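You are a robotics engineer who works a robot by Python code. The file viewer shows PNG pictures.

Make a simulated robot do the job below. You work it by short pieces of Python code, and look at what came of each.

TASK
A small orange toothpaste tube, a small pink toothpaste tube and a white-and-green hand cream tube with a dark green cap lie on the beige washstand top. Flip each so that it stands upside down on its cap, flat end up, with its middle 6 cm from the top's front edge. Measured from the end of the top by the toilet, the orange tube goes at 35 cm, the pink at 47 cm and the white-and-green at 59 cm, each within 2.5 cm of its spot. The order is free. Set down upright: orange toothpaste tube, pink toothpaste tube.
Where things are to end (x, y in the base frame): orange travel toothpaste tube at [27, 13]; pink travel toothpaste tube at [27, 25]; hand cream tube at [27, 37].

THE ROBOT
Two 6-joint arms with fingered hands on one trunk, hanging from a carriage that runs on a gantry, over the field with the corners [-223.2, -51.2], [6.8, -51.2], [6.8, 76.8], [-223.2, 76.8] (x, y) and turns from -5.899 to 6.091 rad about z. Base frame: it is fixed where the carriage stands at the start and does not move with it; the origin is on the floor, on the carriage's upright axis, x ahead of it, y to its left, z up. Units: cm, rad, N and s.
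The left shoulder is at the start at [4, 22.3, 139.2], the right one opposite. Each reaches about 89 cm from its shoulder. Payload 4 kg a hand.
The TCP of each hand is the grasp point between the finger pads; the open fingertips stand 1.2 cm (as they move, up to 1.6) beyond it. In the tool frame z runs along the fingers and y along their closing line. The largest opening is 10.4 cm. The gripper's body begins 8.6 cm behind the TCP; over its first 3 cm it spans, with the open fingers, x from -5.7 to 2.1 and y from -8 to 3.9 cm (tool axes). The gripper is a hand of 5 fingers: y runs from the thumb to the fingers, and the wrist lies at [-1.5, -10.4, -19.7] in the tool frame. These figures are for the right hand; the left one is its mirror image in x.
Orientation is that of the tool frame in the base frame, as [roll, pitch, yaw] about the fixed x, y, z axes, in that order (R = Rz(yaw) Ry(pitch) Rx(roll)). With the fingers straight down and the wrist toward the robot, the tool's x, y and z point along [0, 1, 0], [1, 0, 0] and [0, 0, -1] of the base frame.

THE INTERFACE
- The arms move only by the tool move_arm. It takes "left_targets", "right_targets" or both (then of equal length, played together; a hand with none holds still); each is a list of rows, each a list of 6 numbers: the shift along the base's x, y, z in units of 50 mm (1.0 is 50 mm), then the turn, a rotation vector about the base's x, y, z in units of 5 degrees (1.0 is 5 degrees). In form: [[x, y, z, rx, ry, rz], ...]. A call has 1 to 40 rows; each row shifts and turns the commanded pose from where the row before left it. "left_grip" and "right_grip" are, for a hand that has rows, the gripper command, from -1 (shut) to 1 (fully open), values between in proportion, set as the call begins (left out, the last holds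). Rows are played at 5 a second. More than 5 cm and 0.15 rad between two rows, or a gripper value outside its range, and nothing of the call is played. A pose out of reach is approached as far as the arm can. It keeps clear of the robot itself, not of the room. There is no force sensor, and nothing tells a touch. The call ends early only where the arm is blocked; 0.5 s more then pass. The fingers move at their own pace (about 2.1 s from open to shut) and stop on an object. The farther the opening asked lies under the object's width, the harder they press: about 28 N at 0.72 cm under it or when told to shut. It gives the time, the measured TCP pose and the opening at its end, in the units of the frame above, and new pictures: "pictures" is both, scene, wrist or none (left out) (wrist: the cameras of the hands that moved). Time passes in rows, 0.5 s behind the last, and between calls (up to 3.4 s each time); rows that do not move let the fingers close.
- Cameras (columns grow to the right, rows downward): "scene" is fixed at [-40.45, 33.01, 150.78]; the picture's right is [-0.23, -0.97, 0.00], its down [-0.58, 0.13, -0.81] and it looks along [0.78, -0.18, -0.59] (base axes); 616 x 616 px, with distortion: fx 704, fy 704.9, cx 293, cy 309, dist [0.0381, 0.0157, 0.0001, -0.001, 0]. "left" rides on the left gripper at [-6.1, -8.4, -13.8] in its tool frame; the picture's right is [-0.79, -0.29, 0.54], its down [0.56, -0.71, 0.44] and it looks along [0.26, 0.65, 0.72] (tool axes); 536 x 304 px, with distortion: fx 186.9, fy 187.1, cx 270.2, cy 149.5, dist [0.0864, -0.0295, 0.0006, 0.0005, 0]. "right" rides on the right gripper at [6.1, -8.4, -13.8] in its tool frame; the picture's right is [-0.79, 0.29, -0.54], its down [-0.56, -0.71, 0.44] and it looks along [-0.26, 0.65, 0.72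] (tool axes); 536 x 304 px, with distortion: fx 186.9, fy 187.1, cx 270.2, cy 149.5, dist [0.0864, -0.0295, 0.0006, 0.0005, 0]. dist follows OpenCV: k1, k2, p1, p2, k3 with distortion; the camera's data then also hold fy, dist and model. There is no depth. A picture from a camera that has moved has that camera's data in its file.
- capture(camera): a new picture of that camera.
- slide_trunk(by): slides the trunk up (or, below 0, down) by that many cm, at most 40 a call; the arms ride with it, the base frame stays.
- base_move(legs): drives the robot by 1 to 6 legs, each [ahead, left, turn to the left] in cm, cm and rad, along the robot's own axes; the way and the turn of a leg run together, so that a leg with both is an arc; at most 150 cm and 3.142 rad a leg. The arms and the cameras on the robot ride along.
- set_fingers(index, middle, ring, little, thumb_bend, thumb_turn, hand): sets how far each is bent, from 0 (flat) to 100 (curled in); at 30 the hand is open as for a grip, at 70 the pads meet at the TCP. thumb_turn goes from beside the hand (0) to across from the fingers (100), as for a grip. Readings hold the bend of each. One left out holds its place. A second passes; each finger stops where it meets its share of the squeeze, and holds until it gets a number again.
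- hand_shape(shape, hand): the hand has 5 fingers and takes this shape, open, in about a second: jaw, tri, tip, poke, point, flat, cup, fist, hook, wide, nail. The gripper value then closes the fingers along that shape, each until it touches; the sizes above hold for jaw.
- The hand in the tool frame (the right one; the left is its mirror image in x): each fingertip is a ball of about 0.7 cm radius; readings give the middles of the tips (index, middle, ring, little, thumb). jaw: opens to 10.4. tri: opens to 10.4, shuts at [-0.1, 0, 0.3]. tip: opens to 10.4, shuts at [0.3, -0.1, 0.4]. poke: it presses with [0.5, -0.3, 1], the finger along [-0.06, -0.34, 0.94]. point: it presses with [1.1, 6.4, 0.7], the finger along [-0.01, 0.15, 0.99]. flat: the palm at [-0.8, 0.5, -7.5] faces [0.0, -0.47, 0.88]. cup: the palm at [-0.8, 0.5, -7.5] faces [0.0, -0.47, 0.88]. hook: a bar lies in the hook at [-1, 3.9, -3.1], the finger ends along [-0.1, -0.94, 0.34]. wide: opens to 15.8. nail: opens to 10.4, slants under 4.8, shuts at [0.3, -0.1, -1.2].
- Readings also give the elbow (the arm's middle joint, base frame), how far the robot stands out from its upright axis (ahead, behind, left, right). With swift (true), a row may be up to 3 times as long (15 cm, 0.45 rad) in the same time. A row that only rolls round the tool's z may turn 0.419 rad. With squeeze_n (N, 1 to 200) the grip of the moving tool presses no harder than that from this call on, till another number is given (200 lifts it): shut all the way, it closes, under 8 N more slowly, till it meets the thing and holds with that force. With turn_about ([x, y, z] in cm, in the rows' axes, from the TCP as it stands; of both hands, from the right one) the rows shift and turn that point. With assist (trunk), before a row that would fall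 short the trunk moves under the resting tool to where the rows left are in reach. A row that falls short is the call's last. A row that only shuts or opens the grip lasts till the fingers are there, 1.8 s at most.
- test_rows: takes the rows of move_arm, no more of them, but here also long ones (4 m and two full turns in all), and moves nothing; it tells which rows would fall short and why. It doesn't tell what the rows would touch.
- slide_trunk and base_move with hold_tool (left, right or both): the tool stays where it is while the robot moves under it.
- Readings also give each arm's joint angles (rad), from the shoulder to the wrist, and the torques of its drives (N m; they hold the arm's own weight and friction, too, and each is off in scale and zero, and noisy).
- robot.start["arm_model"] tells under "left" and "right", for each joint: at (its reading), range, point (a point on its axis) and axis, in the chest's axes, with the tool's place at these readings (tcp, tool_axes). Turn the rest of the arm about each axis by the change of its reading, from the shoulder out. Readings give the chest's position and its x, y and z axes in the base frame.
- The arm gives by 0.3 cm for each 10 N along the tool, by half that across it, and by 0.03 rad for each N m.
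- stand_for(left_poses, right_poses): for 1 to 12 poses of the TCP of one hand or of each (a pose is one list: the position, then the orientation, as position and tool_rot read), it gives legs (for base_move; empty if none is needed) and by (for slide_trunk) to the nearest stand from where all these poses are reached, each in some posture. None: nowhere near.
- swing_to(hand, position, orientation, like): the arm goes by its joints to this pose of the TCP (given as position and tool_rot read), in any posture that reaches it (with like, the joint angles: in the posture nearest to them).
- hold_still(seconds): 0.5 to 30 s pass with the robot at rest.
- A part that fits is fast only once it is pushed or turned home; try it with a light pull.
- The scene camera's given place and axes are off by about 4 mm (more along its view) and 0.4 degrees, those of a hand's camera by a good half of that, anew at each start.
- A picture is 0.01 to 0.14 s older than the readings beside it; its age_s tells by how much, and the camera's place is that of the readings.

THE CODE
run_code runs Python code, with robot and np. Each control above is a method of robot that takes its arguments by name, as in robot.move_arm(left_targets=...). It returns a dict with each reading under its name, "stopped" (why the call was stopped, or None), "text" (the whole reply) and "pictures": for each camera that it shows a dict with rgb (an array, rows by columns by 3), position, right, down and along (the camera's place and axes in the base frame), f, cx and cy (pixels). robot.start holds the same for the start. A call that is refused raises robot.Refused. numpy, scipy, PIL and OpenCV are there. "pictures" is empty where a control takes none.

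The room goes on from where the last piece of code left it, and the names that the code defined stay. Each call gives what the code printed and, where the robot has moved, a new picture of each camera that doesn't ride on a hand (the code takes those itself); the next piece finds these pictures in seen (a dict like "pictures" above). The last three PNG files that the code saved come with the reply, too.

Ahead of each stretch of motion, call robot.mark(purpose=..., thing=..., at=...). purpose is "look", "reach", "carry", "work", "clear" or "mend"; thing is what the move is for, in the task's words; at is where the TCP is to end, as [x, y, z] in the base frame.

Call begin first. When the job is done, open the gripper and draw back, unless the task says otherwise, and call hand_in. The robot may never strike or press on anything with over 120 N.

Request:
begin()

```text
The code runs in /workdir/runs/start0.
t: 0.0
left_position: [59.26, 42.46, 108.74]
left_tool_rot: [3.141, 0.001, 1.571]
left_finger_gap: 10.36
left_shape: jaw
left_bend: [30.0, 30.0, 30.0, 30.0, 30.0, 98.0]
left_fingertips: [[-1.15, 5.83, 0.34], [1.0, 5.9, 0.41], [3.0, 5.85, -0.01], [5.53, 5.51, -1.81], [0.0, -5.83, 0.2]]
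left_joint angles: [0.494, 0.464, 0.0, 1.669, 0.459, -1.506, 0.044]
left_joint torques: [16.6, 7.84, -0.92, 5.84, -0.81, 0.88, 0.16]
left_elbow: [21.25, 37.57, 113.52]
right_position: [48.72, -38.68, 108.73]
right_tool_rot: [3.141, 0.0, 1.57]
right_finger_gap: 10.34
right_shape: jaw
right_bend: [30.0, 30.0, 30.0, 30.0, 30.0, 98.0]
right_fingertips: [[1.08, 5.82, 0.3], [-1.03, 5.97, 0.41], [-3.07, 5.9, -0.05], [-5.49, 5.52, -1.84], [0.04, -5.82, 0.23]]
right_joint angles: [-0.763, 2.047, 0.0, 2.101, 0.319, -0.476, 1.766]
right_joint torques: [16.69, 6.09, -0.1, -1.12, -0.49, -0.11, -0.04]
right_elbow: [17.19, -53.1, 148.35]
trunk travel left (down, up): [-72.5, 7.5]
robot x, y, heading: [-0.0, 0.18, 0.003]
stands out: [66.8, 9.4, 48.7, 60.9]
chest position: [-0.03, 0.02, 139.14]
chest axes: [[1.0, 0.0, 0.0], [0.0, 1.0, 0.0], [0.0, 0.0, 1.0]]
at 0 s; pictures: scene
```

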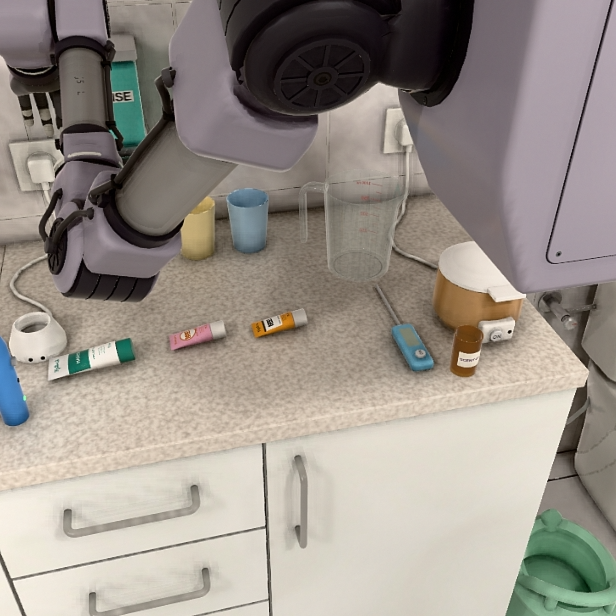

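```python
import json, cv2
from PIL import Image
print(robot.start.keys())
print(robot.start['arm_model'])
P={}
for c in ['scene','left','right']:
    r=robot.capture(camera=c)
    p=r['pictures'][c]; P[c]=p
    print(c,{k:v for k,v in p.items() if k!='rgb'})
    Image.fromarray(p['rgb']).resize((p['rgb'].shape[1]*2,p['rgb'].shape[0]*2),Image.LANCZOS).save(c+'.png')
```

```text
dict_keys(['stopped', 'text', 't', 'left_position', 'left_tool_rot', 'left_finger_gap', 'left_shape', 'left_bend', 'left_fingertips', 'left_joint angles', 'left_joint torques', 'left_elbow', 'right_position', 'right_tool_rot', 'right_finger_gap', 'right_shape', 'right_bend', 'right_fingertips', 'right_joint angles', 'right_joint torques', 'right_elbow', 'trunk travel left (down, up)', 'robot x, y, heading', 'stands out', 'chest position', 'chest axes', 'pictures', 'arm_model'])
{'left': {'at': [0.49428, 0.46426, 0.0, 1.66784, 0.45972, -1.50622, 0.04346], 'range': [[-1.15192, 2.96706], [-0.40143, 2.56563], [0.0, 0.0], [0.03491, 2.51327], [-2.86234, 2.86234], [-2.00713, 2.00713], [-3.00197, 3.00197]], 'point': [[4.0, 15.24, 0.0], [4.0, 22.3, 0.0], [8.38, 26.92, -8.12], [21.26, 37.71, -25.65], [31.05, 38.63, -22.46], [48.81, 43.97, -10.78], [52.12, 43.97, -15.17]], 'axis': [[0.0, -1.0, 0.0], [0.8803, 0.0, 0.4745], [0.0, 0.0, 0.0], [0.2124, -0.8942, -0.3941], [-0.8351, 0.0434, -0.5485], [-0.0348, -0.9991, -0.0261], [-0.6018, 0.0001, 0.7987]], 'slides': [False, False, False, False, False, False, False], 'tcp': [59.25, 42.47, -30.5], 'tool_axes': [[0.0, 1.0, -0.0001], [1.0, 0.0, 0.0], [0.0, -0.0001, -1.0]]}, 'right': {'at': [-0.76288, 2.04692, 0.0, 2.1005, 0.3187, -0.4756, 1.76697], 'range': [[-1.15192, 2.96706], [-0.40143, 2.56563], [0.0, 0.0], [0.03491, 2.51327], [-2.86234, 2.86234], [-2.00713, 2.00713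], [-3.00197, 3.00197]], 'point': [[4.0, -15.23, 0.0], [4.0, -22.3, 0.0], [7.27, -31.47, 3.42], [17.09, -52.88, 9.31], [23.6, -50.77, 1.57], [38.24, -40.11, -10.77], [41.55, -40.11, -15.17]], 'axis': [[0.0, -1.0, 0.0], [-0.7229, 0.0, 0.691], [0.0, 0.0, 0.0], [0.6141, 0.4584, 0.6424], [0.4637, 0.4491, -0.7637], [0.7833, 0.195, 0.5903], [0.6018, 0.0, -0.7986]], 'slides': [False, False, False, False, False, False, False], 'tcp': [48.69, -38.61, -30.5], 'tool_axes': [[0.0, 1.0, 0.0], [1.0, 0.0, 0.0], [0.0, 0.0, -1.0]]}}
scene {'position': array([-40.45,  33.01, 150.78]), 'right': array([-0.2264, -0.974 ,  0.    ]), 'down': array([-0.5768,  0.1341, -0.8058]), 'along': array([ 0.7849, -0.1824, -0.5922]), 'f': 704.0, 'cx': 293.0, 'cy': 309.0, 'fy': 704.9, 'dist': array([ 0.0381,  0.0157,  0.0001, -0.001 ,  0.    ]), 'model': 'radial', 'age_s': 0.027}
left {'position': array([ 50.95,  36.58, 122.58]), 'right': array([-0.2896, -0.788 , -0.5433]), 'down': array([-0.7054,  0.5593, -0.4353]), 'along': array([ 0.647 ,  0.2572, -0.7179]), 'f': 186.9, 'cx': 270.2, 'cy': 149.5, 'fy': 187.1, 'dist': array([ 0.0864, -0.0295,  0.0006,  0.0005,  0.    ]), 'model': 'radial', 'age_s': 0.027}
right {'position': array([ 40.25, -32.39, 122.49]), 'right': array([ 0.289 , -0.7881,  0.5435]), 'down': array([-0.7054, -0.5592, -0.4357]), 'along': array([ 0.6472, -0.2574, -0.7175]), 'f': 186.9, 'cx': 270.2, 'cy': 149.5, 'fy': 187.1, 'dist': array([ 0.0864, -0.0295,  0.0006,  0.0005,  0.    ]), 'model': 'radial', 'age_s': 0.029}
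at 0 s; pictures: scene.png, left.png, right.png
```

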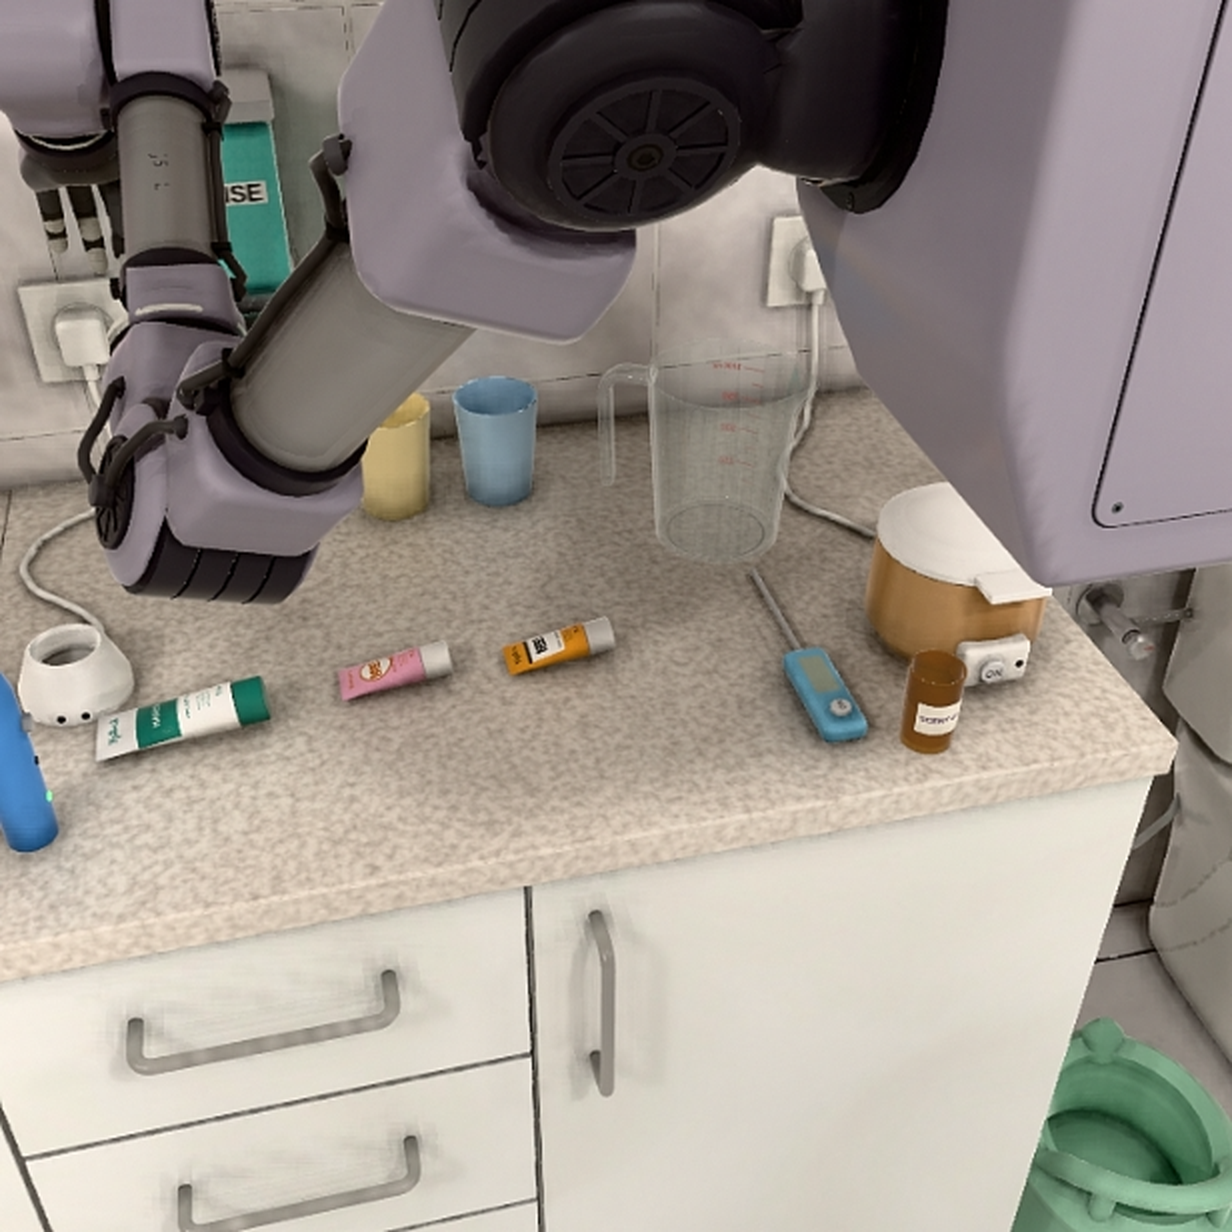

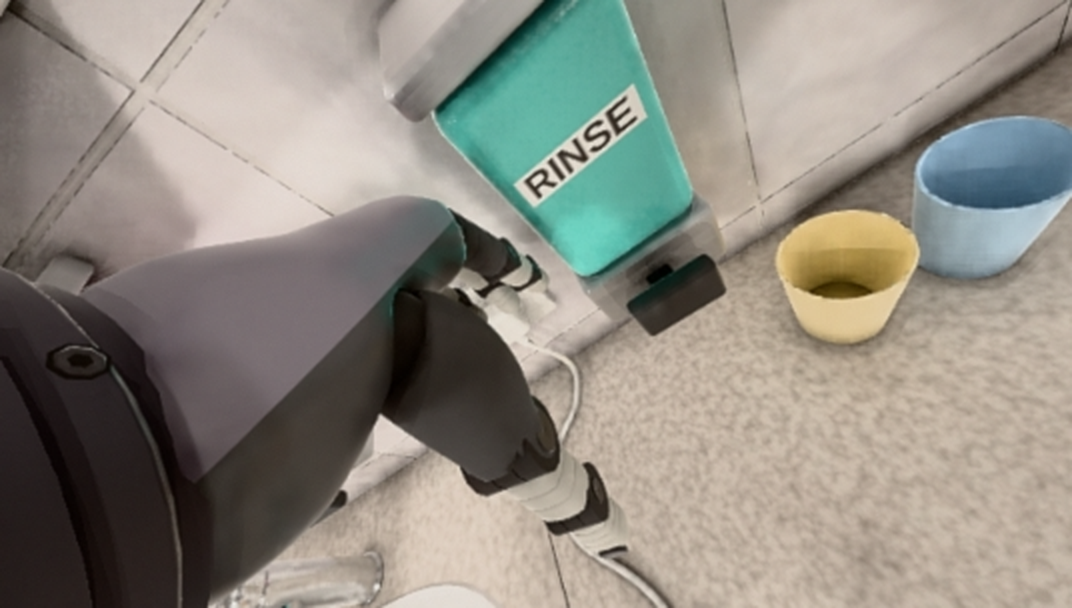

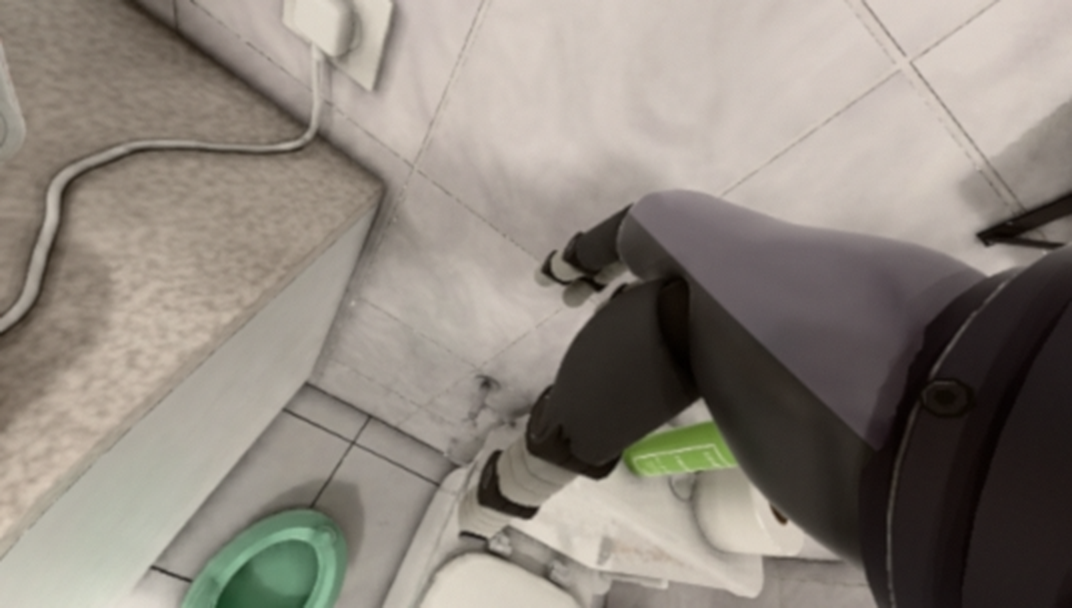

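```python
from scipy.spatial.transform import Rotation as Rot
def K(p): return np.array([[p['f'],0,p['cx']],[0,p.get('fy',p['f']),p['cy']],[0,0,1.]])
def ray(p,u,v):
    x=cv2.undistortPoints(np.array([[[u,v]]],float),K(p),np.array(p['dist'],float))[0,0]
    d=x[0]*p['right']+x[1]*p['down']+p['along']
    return np.array(p['position'],float),d/np.linalg.norm(d)
def onz(p,u,v,z):
    o,d=ray(p,u,v); return o+d*(z-o[2])/d[2]
def proj(p,X):
    X=np.atleast_2d(np.array(X,float))-p['position']
    C=np.stack([X@p['right'],X@p['down'],X@p['along']],1)
    return cv2.projectPoints(C,np.zeros(3),np.zeros(3),K(p),np.array(p['dist'],float))[0][:,0]
def tri(obs):
    A=np.zeros((3,3));b=np.zeros(3);rs=[]
    for p,u,v in obs:
        o,d=ray(p,u,v);M=np.eye(3)-np.outer(d,d);A+=M;b+=M@o;rs.append((o,M))
    X=np.linalg.solve(A,b);return X,[round(float(np.linalg.norm(M@(X-o))),2) for o,M in rs]
def crop(p,u0,v0,u1,v1,s,name):
    im=Image.fromarray(p['rgb']).crop((u0,v0,u1,v1)).resize(((u1-u0)*s,(v1-v0)*s),Image.BICUBIC); im.save(name)
S=P['scene']
for z in [74,76,78,80,82,84,86]:
    print(z,onz(S,588.5,368.5,z).round(1),onz(S,0,474,z).round(1), onz(P['right'],192,92.5,z).round(1), onz(P['right'],0,272,z).round(1))
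crop(S,30,290,330,410,5,'a.png')
crop(S,450,300,616,420,7,'b.png')
```

```text
74 [ 34.3 -34.2  74. ] [32.9 57.6 74. ] [ 84.5 -18.4  74. ] [ 34.8 -18.9  74. ]
76 [ 32.3 -32.4  76. ] [31. 57. 76.] [ 82.7 -19.   76. ] [ 35.  -19.4  76. ]
78 [ 30.4 -30.7  78. ] [29.1 56.3 78. ] [ 80.8 -19.6  78. ] [ 35.2 -20.   78. ]
80 [ 28.4 -28.9  80. ] [27.2 55.7 80. ] [ 79.  -20.2  80. ] [ 35.4 -20.5  80. ]
82 [ 26.5 -27.2  82. ] [25.3 55.1 82. ] [ 77.2 -20.7  82. ] [ 35.7 -21.1  82. ]
84 [ 24.5 -25.4  84. ] [23.4 54.4 84. ] [ 75.4 -21.3  84. ] [ 35.9 -21.7  84. ]
86 [ 22.6 -23.7  86. ] [21.5 53.8 86. ] [ 73.5 -21.9  86. ] [ 36.1 -22.2  86. ]
at 0 s; pictures: a.png, b.png
```

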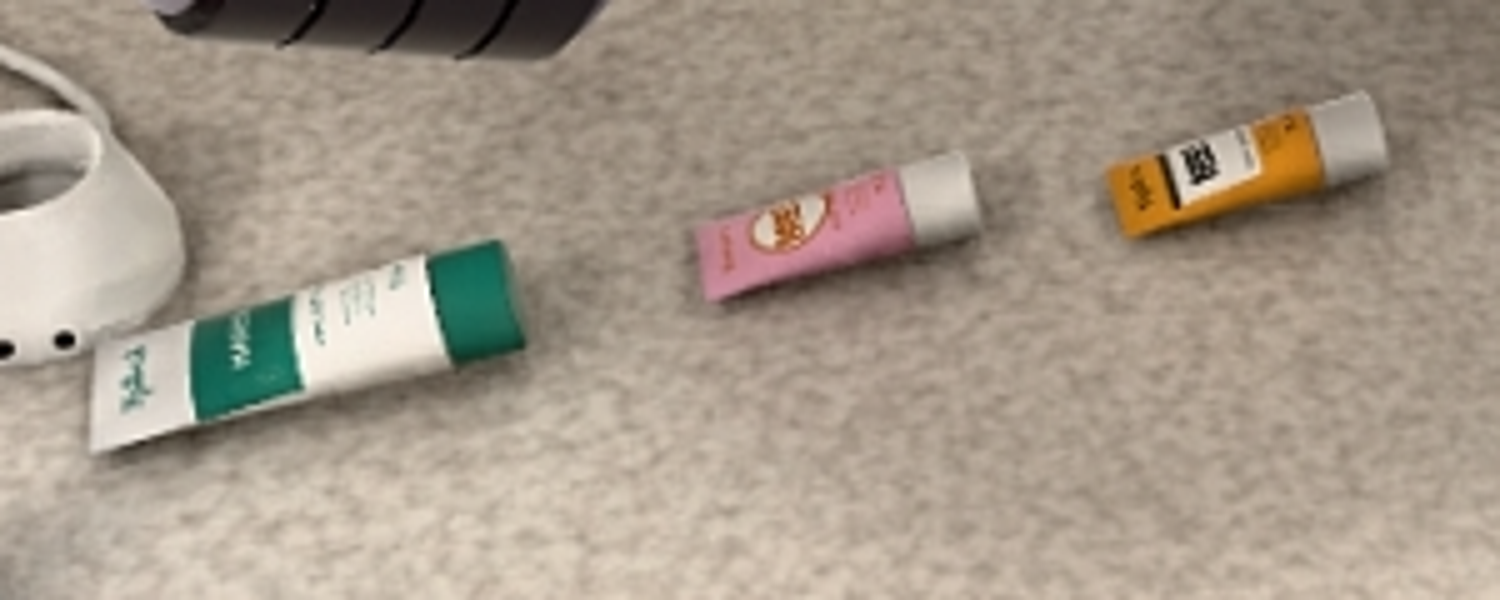

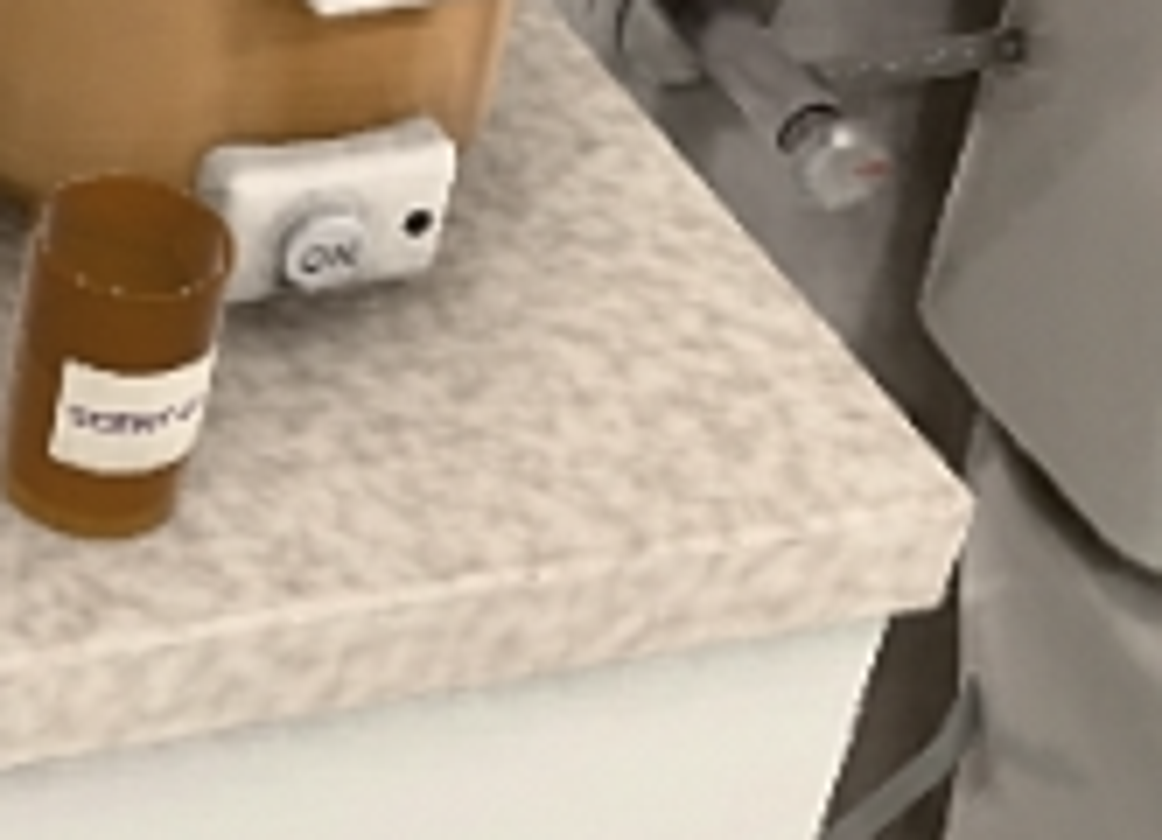

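```python
for z in [86.5,87,87.5,88]:
    print(z,onz(S,588.8,371,z).round(1),onz(S,450,394,z).round(1),onz(S,0,474,z).round(1), onz(P['right'],192,92.5,z).round(1), onz(P['right'],0,272,z).round(1))
Z=87
def c5(u,v): return (30+(u+.5)/5-.5,290+(v+.5)/5-.5)
for n,pts,h in [('green',[(97,335),(90,453),(500,238),(526,346)],1.5),('pink',[(697,225),(708,303),(962,150),(983,233)],1.1),('orange',[(1106,165),(1127,240),(1366,90),(1388,168)],1.1)]:
    q=np.array([onz(S,*c5(*a),Z+h) for a in pts]); print(n,q.round(1).tolist(), 'L',np.linalg.norm(q[:2].mean(0)-q[2:].mean(0)),'w',np.linalg.norm(q[0]-q[1]),np.linalg.norm(q[2]-q[3]), q.mean(0))
print('charger',onz(S,38,340,88), 'blue',onz(S,14,415,87),'cup',onz(S,250,242,87),onz(S,198,250,87))
crop(S,160,170,300,280,8,'a.png')
crop(P['left'],370,40,536,190,7,'b.png')
crop(S,0,240,140,440,6,'c.png')
```

```text
86.5 [ 21.6 -23.   86.5] [21.6 -2.7 86.5] [21.  53.6 86.5] [ 73.1 -22.   86.5] [ 36.2 -22.4  86.5]
87 [ 21.2 -22.6  87. ] [21.1 -2.4 87. ] [20.5 53.5 87. ] [ 72.6 -22.2  87. ] [ 36.2 -22.5  87. ]
87.5 [ 20.7 -22.1  87.5] [20.6 -2.2 87.5] [20.  53.3 87.5] [ 72.2 -22.3  87.5] [ 36.3 -22.6  87.5]
88 [ 20.2 -21.7  88. ] [20.1 -1.9 88. ] [19.6 53.1 88. ] [ 71.7 -22.5  88. ] [ 36.4 -22.8  88. ]
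green [[39.0, 48.6, 88.5], [34.1, 48.6, 88.5], [40.8, 37.8, 88.5], [35.8, 37.4, 88.5]] L 11.164768047610346 w 4.898697289668636 4.95737166669455 [37.41569328 43.1065566  88.5       ]
pink [[40.6, 32.4, 88.1], [37.0, 32.4, 88.1], [42.4, 24.5, 88.1], [38.4, 24.5, 88.1]] L 8.058919956262343 w 3.577033947085036 4.022767534220441 [39.62739454 28.42931013 88.1       ]
orange [[40.8, 20.5, 88.1], [37.2, 20.5, 88.1], [42.6, 12.2, 88.1], [38.7, 12.5, 88.1]] L 8.360313522105043 w 3.5941472118112276 3.90682597579352 [39.82311132 16.41846345 88.1       ]
charger [43.71948431 50.4231169  88.        ] blue [30.08417328 52.73838244 87.        ] cup [65.11862495 16.22623172 87.        ] [64.50156952 25.4316626  87.        ]
at 0 s; pictures: a.png, b.png, c.png
```

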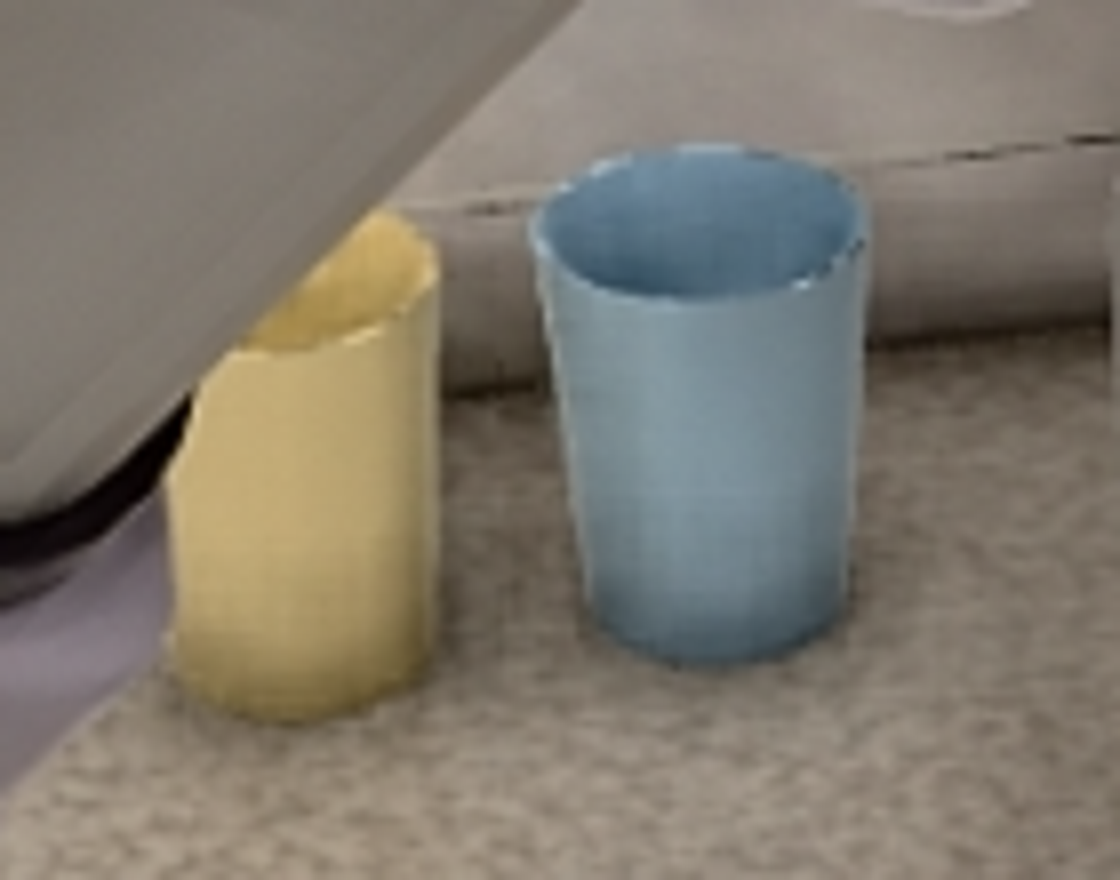

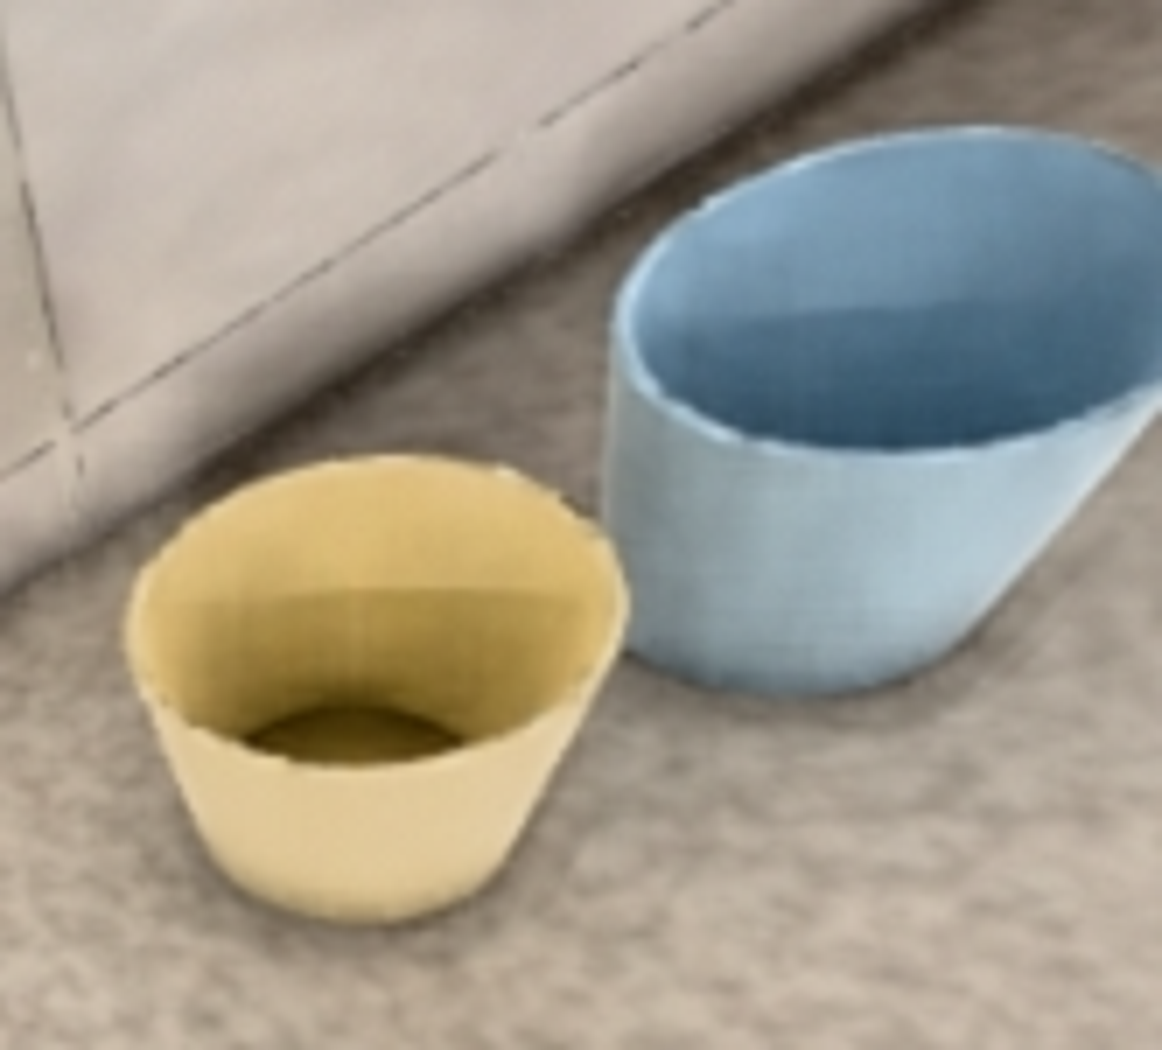

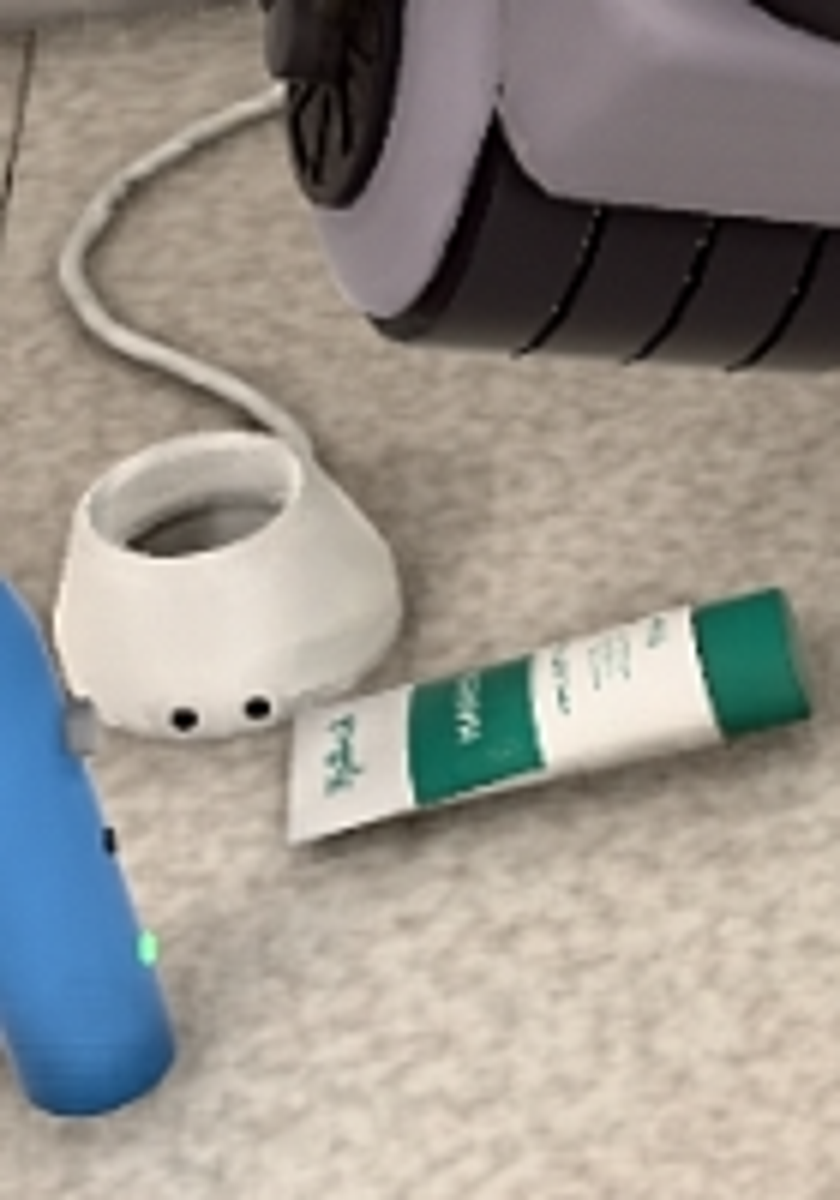

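```python
from scipy.optimize import least_squares
AM=robot.start['arm_model']['left']
CH=np.array(robot.start['chest position'])
IDX=[0,1,3,4,5,6]
def fk(q,ch=None):
    ch=CH if ch is None else ch
    R=np.eye(3);t=np.zeros(3);pts=[]
    for i in range(7):
        p=np.array(AM['point'][i]);a=np.array(AM['axis'][i])
        pts.append(R@p+t+ch)
        if i==2: continue
        Ri=Rot.from_rotvec(a/np.linalg.norm(a)*(q[i]-AM['at'][i])).as_matrix()
        t=t+R@(p-Ri@p);R=R@Ri
    return R@np.array(AM['tcp'])+t+ch, R@np.array(AM['tool_axes']).T, np.array(pts)
lo=np.array([AM['range'][i][0] for i in IDX]);hi=np.array([AM['range'][i][1] for i in IDX])
def ik(p,R,q0,ch=None):
    def f(x):
        q=np.zeros(7);q[IDX]=x;pp,RR,_=fk(q,ch)
        return np.r_[pp-p,20*Rot.from_matrix(RR@R.T).as_rotvec()]
    s=least_squares(f,np.clip(np.array(q0)[IDX],lo+1e-4,hi-1e-4),bounds=(lo,hi))
    q=np.zeros(7);q[IDX]=s.x;return q,np.linalg.norm(s.fun)
R0=np.array([[0,1,0],[1,0,0],[0,0,-1.]]).T
def Rx(d):return Rot.from_euler('x',d,degrees=True).as_matrix()
def Ry(d):return Rot.from_euler('y',d,degrees=True).as_matrix()
def Rz(d):return Rot.from_euler('z',d,degrees=True).as_matrix()
def interp(p0,Ra,p1,Rb,n):
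    rv=Rot.from_matrix(Rb@Ra.T).as_rotvec()
    return [(np.array(p0)+(np.array(p1)-np.array(p0))*k/n,Rot.from_rotvec(rv*k/n).as_matrix()@Ra) for k in range(1,n+1)]
def track(path,q,ch=None,every=3):
    for k,(p,R) in enumerate(path):
        q,e=ik(p,R,q,ch)
        if k%every==every-1 or k==len(path)-1 or e>0.1:
            pts=fk(q,ch)[2];print(np.round(p,1),'q',q[IDX].round(2),'e %.2f'%e,'elb',pts[3].round(0),'wr',pts[5].round(0))
    return q
q0=np.array(robot.start['left_joint angles'])
for name,g,t,th in [('green',(38,41.5,89),(27,37,91.5),5),('pink',(40.3,28,89),(27,25,90.5),12),('orange',(40.4,16,89),(27,13,90.5),12)]:
    print(name)
    Rg=Rx(-th)@R0
    q=track(interp([59.26,42.46,108.74],R0,g,Rg,6),q0,every=6)
    for yaw in [-30,-60,-90]:
        print(' yaw',yaw)
        Rp=Rz(yaw)@Rx(98)@Rg
        track(interp(np.array(g)+[0,0,8],Rg,np.array(t)+[0,0,5],Rp,9)+[(np.array(t),Rp)],q)
```

```text
green
[38.  41.5 89. ] q [-0.42  0.69  1.96  0.52 -0.82  0.32] e 0.00 elb [ -4.  44. 114.] wr [ 28.  45. 109.]
 yaw -30
[34.3 40.  96.8] q [-0.57  0.41  2.26 -0.21 -0.95  0.12] e 0.00 elb [-10.  36. 111.] wr [ 21.  34. 114.]
[30.7 38.5 96.7] q [-0.73  0.16  2.03 -1.26 -0.52  0.39] e 0.00 elb [-17.  28. 112.] wr [ 14.  27. 107.]
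[27.  37.  96.5] q [-0.79  0.25  1.77 -2.24 -0.77  0.99] e 0.00 elb [-18.  31. 114.] wr [ 8. 25. 97.]
[27.  37.  91.5] q [-0.71  0.22  1.58 -2.37 -0.83  1.12] e 0.00 elb [-16.  30. 112.] wr [ 8. 25. 92.]
 yaw -60
[34.3 40.  96.8] q [-0.73  0.64  2.21 -0.27 -0.62  0.37] e 0.00 elb [-12.  43. 117.] wr [ 19.  37. 112.]
[30.7 38.5 96.7] q [-0.9   0.69  1.94 -1.77 -0.47  1.33] e 0.00 elb [-15.  44. 120.] wr [ 10.  34. 105.]
[27.  37.  96.5] q [-0.9   0.67  1.74 -2.55 -0.8   1.52] e 0.00 elb [-15.  44. 120.] wr [ 5. 36. 97.]
[27.  37.  91.5] q [-0.79  0.56  1.57 -2.75 -0.84  1.66] e 0.00 elb [-15.  41. 116.] wr [ 5. 36. 92.]
 yaw -90
[34.3 40.  96.8] q [-0.92  1.1   1.98 -1.15 -0.36  1.64] e 0.00 elb [ -7.  53. 127.] wr [ 17.  41. 111.]
[30.7 38.5 96.7] q [-0.96  1.06  1.81 -2.3  -0.66  2.1 ] e 0.00 elb [ -8.  52. 127.] wr [ 10.  42. 103.]
[27.  37.  96.5] q [-0.9   1.    1.65 -2.86 -0.99  1.95] e 0.99 elb [ -9.  51. 125.] wr [ 7. 47. 98.]
[27.  37.  91.5] q [-0.9   0.93  1.64 -2.86 -0.88  1.94] e 4.36 elb [-10.  50. 124.] wr [ 6. 46. 97.]
pink
[40.3 28.  89. ] q [-0.26  0.22  2.03  0.33 -1.09  0.15] e 0.00 elb [ -2.  30. 106.] wr [ 30.  34. 108.]
 yaw -30
[35.9 27.  96.5] q [-0.39 -0.3   2.3  -0.31 -1.06 -0.48] e 0.00 elb [ -6.  12. 108.] wr [ 23.  24. 114.]
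[34.4 26.7 96.3] q [-0.49 -0.4   2.28 -0.39 -0.83 -0.64] e 0.83 elb [ -8.   9. 110.] wr [ 20.  22. 112.]
[32.9 26.3 96.2] q [-0.6  -0.4   2.23 -0.45 -0.56 -0.71] e 2.39 elb [-11.   9. 111.] wr [ 17.  21. 110.]
[31.4 26.  96. ] q [-0.72 -0.4   2.03 -1.42 -0.25  0.12] e 0.58 elb [-15.   9. 113.] wr [ 15.  16. 107.]
[27.  25.  95.5] q [-0.82 -0.15  1.85 -2.59 -0.59  1.06] e 0.00 elb [-19.  17. 114.] wr [ 8. 13. 98.]
[27.  25.  90.5] q [-0.74 -0.11  1.65 -2.62 -0.7   1.13] e 0.00 elb [-17.  18. 112.] wr [ 8. 13. 93.]
 yaw -60
[35.9 27.  96.5] q [-0.48 -0.13  2.35 -0.05 -0.94 -0.52] e 0.00 elb [ -9.  18. 108.] wr [ 21.  27. 113.]
[31.4 26.  96. ] q [-0.79 -0.3   2.33  0.3  -0.33 -1.54] e 0.00 elb [-17.  12. 114.] wr [ 12.  23. 106.]
[28.5 25.3 95.7] q [-0.93  0.06  2.33  1.6  -0.01 -2.91] e 0.66 elb [-22.  24. 116.] wr [  7.  23. 102.]
[27.  25.  95.5] q [-0.96  0.07  2.34  1.52 -0.06 -3.  ] e 2.96 elb [-22.  25. 117.] wr [  6.  24. 102.]
[27.  25.  90.5] q [-0.89  0.05  2.22  1.51 -0.08 -3.  ] e 4.22 elb [-21.  24. 115.] wr [ 7. 24. 99.]
 yaw -90
[35.9 27.  96.5] q [-0.57  0.11  2.35  0.22 -0.76 -0.5 ] e 0.00 elb [-12.  26. 109.] wr [ 19.  30. 111.]
[31.4 26.  96. ] q [-0.86  0.3   2.34  1.01 -0.18 -1.77] e 0.00 elb [-19.  32. 115.] wr [ 11.  31. 104.]
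[30.  25.7 95.8] q [-0.9   0.53  2.33  1.71 -0.05 -2.53] e 1.14 elb [-17.  40. 118.] wr [ 10.  32. 103.]
[28.5 25.3 95.7] q [-0.91  0.57  2.33  1.86 -0.1  -2.86] e 3.12 elb [-17.  41. 119.] wr [  9.  32. 103.]
[27.  25.  95.5] q [-0.94  0.59  2.33  1.79 -0.17 -3.  ] e 4.80 elb [-17.  42. 120.] wr [  9.  32. 104.]
[27.  25.  90.5] q [-0.86  0.49  2.2   1.75 -0.3  -3.  ] e 5.62 elb [-17.  39. 117.] wr [ 10.  33. 100.]
orange
[40.4 16.  89. ] q [-0.22 -0.29  2.01 -0.02 -1.15 -0.08] e 0.00 elb [ -0.  13. 106.] wr [ 30.  22. 108.]
 yaw -30
[38.9 15.7 96.8] q [-0.2  -0.4   2.24 -0.13 -1.35 -0.29] e 2.22 elb [  1.   9. 108.] wr [ 28.  21. 116.]
[37.4 15.3 96.7] q [-0.27 -0.4   2.26 -0.12 -1.27 -0.45] e 4.70 elb [ -2.   9. 108.] wr [ 26.  22. 115.]
[35.9 15.  96.5] q [-0.37 -0.4   2.29 -0.08 -1.13 -0.63] e 7.03 elb [ -5.   9. 108.] wr [ 24.  22. 113.]
[34.4 14.7 96.3] q [-0.49 -0.4   2.31  0.   -0.93 -0.85] e 9.11 elb [ -8.   9. 110.] wr [ 20.  22. 111.]
[33.  14.3 96.2] q [-0.66 -0.4   2.31  0.22 -0.61 -1.23] e 10.72 elb [-13.   9. 112.] wr [ 16.  21. 107.]
[31.5 14.  96. ] q [-0.83 -0.4   2.22  1.82 -0.03 -3.  ] e 8.04 elb [-17.   9. 116.] wr [ 11.  12. 101.]
[30.  13.7 95.8] q [-0.87 -0.4   2.24  1.67 -0.1  -3.  ] e 8.18 elb [-18.   9. 116.] wr [ 10.  13. 101.]
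[28.5 13.3 95.7] q [-0.9  -0.4   2.27  1.52 -0.15 -3.  ] e 9.05 elb [-19.   9. 117.] wr [  9.  14. 101.]
[27.  13.  95.5] q [-0.92 -0.4   2.29  1.39 -0.2  -3.  ] e 10.56 elb [-19.   9. 118.] wr [  8.  15. 101.]
[27.  13.  90.5] q [-0.85 -0.4   2.15  1.36 -0.12 -3.  ] e 10.10 elb [-18.   9. 116.] wr [ 9. 14. 98.]
 yaw -60
[38.9 15.7 96.8] q [-0.24 -0.4   2.26 -0.08 -1.3  -0.35] e 1.75 elb [ -1.   9. 108.] wr [ 28.  21. 115.]
[37.4 15.3 96.7] q [-0.34 -0.4   2.3  -0.01 -1.17 -0.57] e 3.57 elb [ -4.   9. 108.] wr [ 25.  22. 114.]
[35.9 15.  96.5] q [-0.47 -0.4   2.34  0.11 -0.99 -0.84] e 5.03 elb [ -8.   9. 109.] wr [ 21.  22. 112.]
[34.4 14.7 96.3] q [-0.61 -0.4   2.35  0.3  -0.77 -1.19] e 5.95 elb [-12.   9. 111.] wr [ 17.  22. 109.]
[33.  14.3 96.2] q [-0.76 -0.4   2.33  0.7  -0.51 -1.78] e 6.01 elb [-16.   9. 114.] wr [ 13.  20. 105.]
[31.5 14.  96. ] q [-0.88 -0.4   2.23  1.71 -0.25 -3.  ] e 4.43 elb [-18.   9. 117.] wr [  9.  13. 101.]
[30.  13.7 95.8] q [-0.91 -0.4   2.27  1.54 -0.34 -3.  ] e 2.70 elb [-19.   9. 117.] wr [  8.  14. 101.]
[28.5 13.3 95.7] q [-0.93 -0.4   2.31  1.39 -0.42 -3.  ] e 2.98 elb [-20.   9. 118.] wr [  8.  15. 102.]
[27.  13.  95.5] q [-0.95 -0.4   2.35  1.25 -0.5  -3.  ] e 5.16 elb [-20.   9. 118.] wr [  7.  17. 103.]
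[27.  13.  90.5] q [-0.89 -0.39  2.22  1.22 -0.43 -3.  ] e 5.86 elb [-19.   9. 117.] wr [  8.  16. 100.]
 yaw -90
[38.9 15.7 96.8] q [-0.27 -0.4   2.27 -0.03 -1.26 -0.39] e 1.11 elb [ -1.   9. 108.] wr [ 27.  22. 115.]
[37.4 15.3 96.7] q [-0.39 -0.4   2.33  0.1  -1.09 -0.68] e 2.07 elb [ -5.   9. 109.] wr [ 23.  22. 113.]
[35.9 15.  96.5] q [-0.53 -0.4   2.36  0.28 -0.92 -1.02] e 2.44 elb [ -9.   9. 110.] wr [ 20.  22. 110.]
[34.4 14.7 96.3] q [-0.65 -0.4   2.38  0.51 -0.76 -1.42] e 2.12 elb [-13.   9. 112.] wr [ 16.  21. 108.]
[33.  14.3 96.2] q [-0.75 -0.4   2.38  0.76 -0.66 -1.86] e 1.10 elb [-15.   9. 114.] wr [ 14.  20. 106.]
[31.5 14.  96. ] q [-0.82 -0.36  2.37  1.   -0.62 -2.27] e 0.00 elb [-18.  10. 115.] wr [ 11.  19. 104.]
[28.5 13.3 95.7] q [-0.88 -0.02  2.29  1.6  -0.55 -3.  ] e 0.51 elb [-21.  22. 115.] wr [  9.  22. 101.]
[27.  13.  95.5] q [-0.88  0.04  2.33  1.47 -0.64 -3.  ] e 2.96 elb [-21.  24. 115.] wr [  9.  24. 102.]
[27.  13.  90.5] q [-0.82  0.03  2.2   1.45 -0.65 -3.  ] e 4.33 elb [-19.  23. 113.] wr [10. 24. 99.]
at 0 s; pictures: none, as the robot has not moved
```

```python
import itertools,time
jobs=[('green',(38,41.5,89),(27,37,91.5),5),('pink',(40.3,28,89),(27,25,90.5),12),('orange',(40.4,16,89),(27,13,90.5),12)]
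def evalstand(ch,yaw):
    out=[]
    q=q0
    for name,g,t,th in jobs:
        Rg=Rx(-th)@R0;Rp=Rz(yaw)@Rx(98)@Rg
        q,e=ik(np.array(g),Rg,[0,.5,0,1.7,.4,-1.2,0],ch)
        Q=[q];E=[e]
        for p,R in [(np.array(g)+[0,0,6],Rg)]+interp(np.array(g)+[0,0,6],Rg,np.array(t)+[0,0,5],Rp,6)+[(np.array(t),Rp)]:
            q,e=ik(p,R,q,ch);Q.append(q);E.append(e)
        Q=np.array(Q)[:,IDX]
        out.append((max(E),np.min(np.minimum(Q-lo,hi-Q)),np.abs(Q[:,4]).min(),np.abs(np.diff(Q,axis=0)).sum()))
    return np.array(out)
t0=time.time()
for bx,by,dz,yaw in itertools.product([0,-10,-20],[0,-10,-20],[0,-10],[-30,-50]):
    o=evalstand(CH+[bx,by,dz],yaw)
    if o[:,0].max()<.1: print(bx,by,dz,yaw,'margin',o[:,1].round(2),'sing',o[:,2].round(2),'travel',o[:,3].round(1))
    if time.time()-t0>100: print('time');break
```

```text
-10 -20 0 -30 margin [0.61 0.58 0.29] sing [0.48 0.5  0.42] travel [8.4 7.5 8.3]
-10 -20 0 -50 margin [0.25 0.35 0.22] sing [0.18 0.27 0.23] travel [10.4  8.7  9.9]
-20 -10 0 -30 margin [0.61 0.37 0.04] sing [0.44 0.43 0.43] travel [7.8 7.6 7.5]
-20 -20 -10 -30 margin [0.77 0.56 0.2 ] sing [0.51 0.46 0.39] travel [7.8 7.  7.8]
at 0 s; pictures: none, as the robot has not moved
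```

```python
def onx(p,u,v,x):
    o,d=ray(p,u,v); return o+d*(x-o[0])/d[0]
Rr=P['right']
for n,(u,v) in {'bracket':(492,119),'br2':(535,100),'tile':(452,33),'topright':(535,0),'r':(535,60),'greenbottle':(340,225)}.items(): print(n,onx(Rr,u,v,73).round(1))
print('toilet',onz(Rr,250,290,42).round(0),onz(Rr,370,290,78).round(0))
for bx,by,dz,yaw in itertools.product([-12,-18],[-14,-18],[0,-5],[-15,-25]):
    o=evalstand(CH+[bx,by,dz],yaw)
    print(bx,by,dz,yaw,o[:,0].max().round(2),'margin',o[:,1].round(2),'sing',o[:,2].round(2),'travel',o[:,3].round(1))
```

```text
bracket [ 73.  -64.3 121.2]
br2 [ 73.  -64.1 125.7]
tile [ 73.  -48.5 123.4]
topright [ 73. -51. 130.]
r [ 73.  -58.  127.6]
greenbottle [ 73.  -85.2  74.8]
toilet [ 48. -75.  42.] [ 57. -95.  78.]
-12 -14 0 -15 0.0 margin [0.72 0.43 0.03] sing [0.69 0.66 0.61] travel [6.8 7.  7.5]
-12 -14 0 -25 0.0 margin [0.7  0.49 0.06] sing [0.58 0.52 0.45] travel [7.2 7.5 8.1]
-12 -14 -5 -15 1.51 margin [0.58 0.38 0.  ] sing [0.76 0.68 0.56] travel [6.5 7.2 7.9]
-12 -14 -5 -25 0.99 margin [0.57 0.44 0.  ] sing [0.65 0.56 0.41] travel [6.8 7.6 8.4]
-12 -18 0 -15 0.0 margin [0.77 0.55 0.15] sing [0.68 0.67 0.62] travel [7.2 6.8 7.4]
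-12 -18 0 -25 0.0 margin [0.7  0.61 0.19] sing [0.54 0.53 0.47] travel [7.8 7.3 7.9]
-12 -18 -5 -15 0.0 margin [0.65 0.49 0.08] sing [0.76 0.71 0.61] travel [6.7 6.8 7.8]
-12 -18 -5 -25 0.0 margin [0.62 0.47 0.12] sing [0.66 0.6  0.46] travel [7.2 7.1 8.4]
-18 -14 0 -15 0.0 margin [0.73 0.42 0.09] sing [0.64 0.66 0.66] travel [7.1 6.7 6.8]
-18 -14 0 -25 0.0 margin [0.73 0.47 0.11] sing [0.5  0.51 0.49] travel [7.7 7.3 7.4]
-18 -14 -5 -15 0.0 margin [0.75 0.38 0.02] sing [0.7  0.67 0.65] travel [6.5 6.7 7. ]
-18 -14 -5 -25 0.0 margin [0.73 0.45 0.04] sing [0.56 0.52 0.48] travel [7.  7.2 7.6]
-18 -18 0 -15 0.0 margin [0.66 0.52 0.19] sing [0.61 0.66 0.66] travel [7.8 6.7 6.8]
-18 -18 0 -25 0.0 margin [0.66 0.6  0.22] sing [0.48 0.51 0.5 ] travel [8.5 7.3 7.4]
-18 -18 -5 -15 0.0 margin [0.81 0.51 0.14] sing [0.68 0.68 0.66] travel [6.8 6.5 6.9]
-18 -18 -5 -25 0.0 margin [0.8  0.59 0.17] sing [0.54 0.54 0.48] travel [7.5 7.  7.6]
at 0 s; pictures: none, as the robot has not moved
```

```python
crop(S,90,20,170,170,7,'a.png')
L=P['left']
print('E of RINSE label corner',tri([(S,266.5/2,179/2),(L,634/2,85/2)]),tri([(S,268/2,201/2),(L,646/2,118/2)]))
for x in [62,64,66,68]:
    print(x,onx(L,432/2,118/2,x).round(1),onx(L,585/2,276/2,x).round(1),onx(L,385/2,95/2,x).round(1),onx(L,650/2,335/2,x).round(1))
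```

```text
E of RINSE label corner (array([ 63.37333164,  33.00821677, 115.25865487]), [0.61, 0.61]) (array([ 63.36498795,  33.08774966, 113.79380111]), [0.5, 0.5])
62 [ 62.   38.8 118.9] [ 62.   38.8 109.8] [ 62.   39.3 120. ] [ 62.   38.4 102.1]
64 [ 64.   39.2 118.2] [ 64.   39.1 107.5] [ 64.   39.8 119.5] [64.  38.7 98.4]
66 [ 66.   39.6 117.5] [ 66.   39.5 105.2] [ 66.   40.3 119. ] [66.  39.1 94.7]
68 [ 68.   40.  116.8] [ 68.   39.9 102.9] [ 68.   40.8 118.6] [68.  39.4 91. ]
at 0 s; pictures: a.png
```

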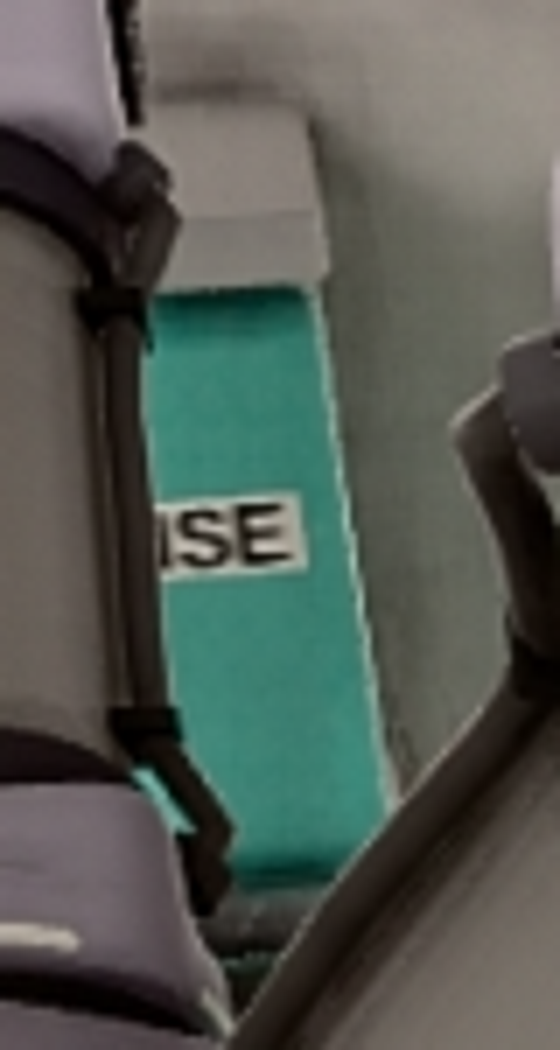

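```python
robot.mark(purpose='reach',thing='hand cream tube',at=[38,41.5,89])
r=robot.base_move(legs=[[-7,0,0],[-8,-19,0]])
print(r['text'])
r=robot.hand_shape(shape='tri',hand='left')
print(r['text'])
def snap(c):
    p=robot.capture(camera=c)['pictures'][c]; return p
def save(p,name,s=2):
    Image.fromarray(p['rgb']).resize((p['rgb'].shape[1]*s,p['rgb'].shape[0]*s),Image.BICUBIC).save(name)
L1=snap('left');S1=snap('scene');save(L1,'l.png',3)
```

```text
t: 2.4
left_position: [44.32, 23.72, 108.68]
left_tool_rot: [3.141, 0.001, 1.571]
left_finger_gap: 10.37
left_shape: jaw
left_bend: [30.0, 30.0, 30.0, 30.0, 30.0, 98.0]
left_fingertips: [[-1.15, 5.83, 0.34], [1.0, 5.9, 0.41], [3.0, 5.85, -0.01], [5.53, 5.51, -1.81], [0.0, -5.83, 0.2]]
left_joint angles: [0.494, 0.464, 0.0, 1.669, 0.459, -1.506, 0.044]
left_joint torques: [16.73, 7.88, -0.98, 5.78, -0.79, 0.91, 0.17]
left_elbow: [6.32, 19.32, 113.66]
right_position: [33.73, -57.3, 108.76]
right_tool_rot: [3.141, 0.0, 1.57]
right_finger_gap: 10.38
right_shape: jaw
right_bend: [30.0, 30.0, 30.0, 30.0, 30.0, 98.0]
right_fingertips: [[1.08, 5.82, 0.3], [-1.03, 5.97, 0.41], [-3.07, 5.9, -0.05], [-5.49, 5.52, -1.84], [0.04, -5.82, 0.23]]
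right_joint angles: [-0.763, 2.047, 0.0, 2.101, 0.318, -0.475, 1.768]
right_joint torques: [16.19, 6.71, 0.23, -0.87, -0.43, -0.21, -0.04]
right_elbow: [2.2, -71.51, 148.63]
trunk travel left (down, up): [-72.5, 7.5]
robot x, y, heading: [-14.79, -18.73, -0.001]
stands out: [66.8, 9.4, 48.7, 60.9]
chest position: [-15.15, -18.7, 139.16]
chest axes: [[1.0, -0.0008, 0.0], [0.0008, 1.0, -0.0001], [0.0, 0.0001, 1.0]]
t: 3.3
left_position: [44.29, 23.68, 108.69]
left_tool_rot: [3.141, 0.001, 1.571]
left_finger_gap: 10.38
left_shape: tri
left_bend: [30.0, 30.0, 94.0, 92.0, 30.0, 98.0]
left_fingertips: [[-1.15, 5.83, 0.34], [1.0, 5.9, 0.41], [2.6, -0.69, -5.34], [4.22, -1.16, -5.65], [0.0, -5.83, 0.2]]
left_joint angles: [0.494, 0.464, 0.0, 1.669, 0.459, -1.506, 0.044]
left_joint torques: [16.63, 7.76, -0.97, 5.94, -0.8, 0.89, 0.14]
left_elbow: [6.01, 19.03, 113.39]
right_position: [33.7, -57.34, 108.76]
right_tool_rot: [3.141, 0.0, 1.57]
right_finger_gap: 10.38
right_shape: jaw
right_bend: [30.0, 30.0, 30.0, 30.0, 30.0, 98.0]
right_fingertips: [[1.08, 5.82, 0.3], [-1.03, 5.97, 0.41], [-3.07, 5.9, -0.05], [-5.49, 5.52, -1.84], [0.04, -5.82, 0.23]]
right_joint angles: [-0.763, 2.047, 0.0, 2.101, 0.319, -0.476, 1.766]
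right_joint torques: [16.98, 6.35, 0.02, -1.05, -0.45, -0.12, -0.03]
right_elbow: [2.2, -71.51, 148.63]
trunk travel left (down, up): [-72.5, 7.5]
robot x, y, heading: [-14.82, -18.78, -0.001]
stands out: [66.8, 9.4, 48.7, 60.9]
chest position: [-15.18, -18.74, 139.16]
chest axes: [[1.0, -0.0008, 0.0], [0.0008, 1.0, 0.0], [0.0, 0.0, 1.0]]
at 3 s; pictures: scene, l.png
```

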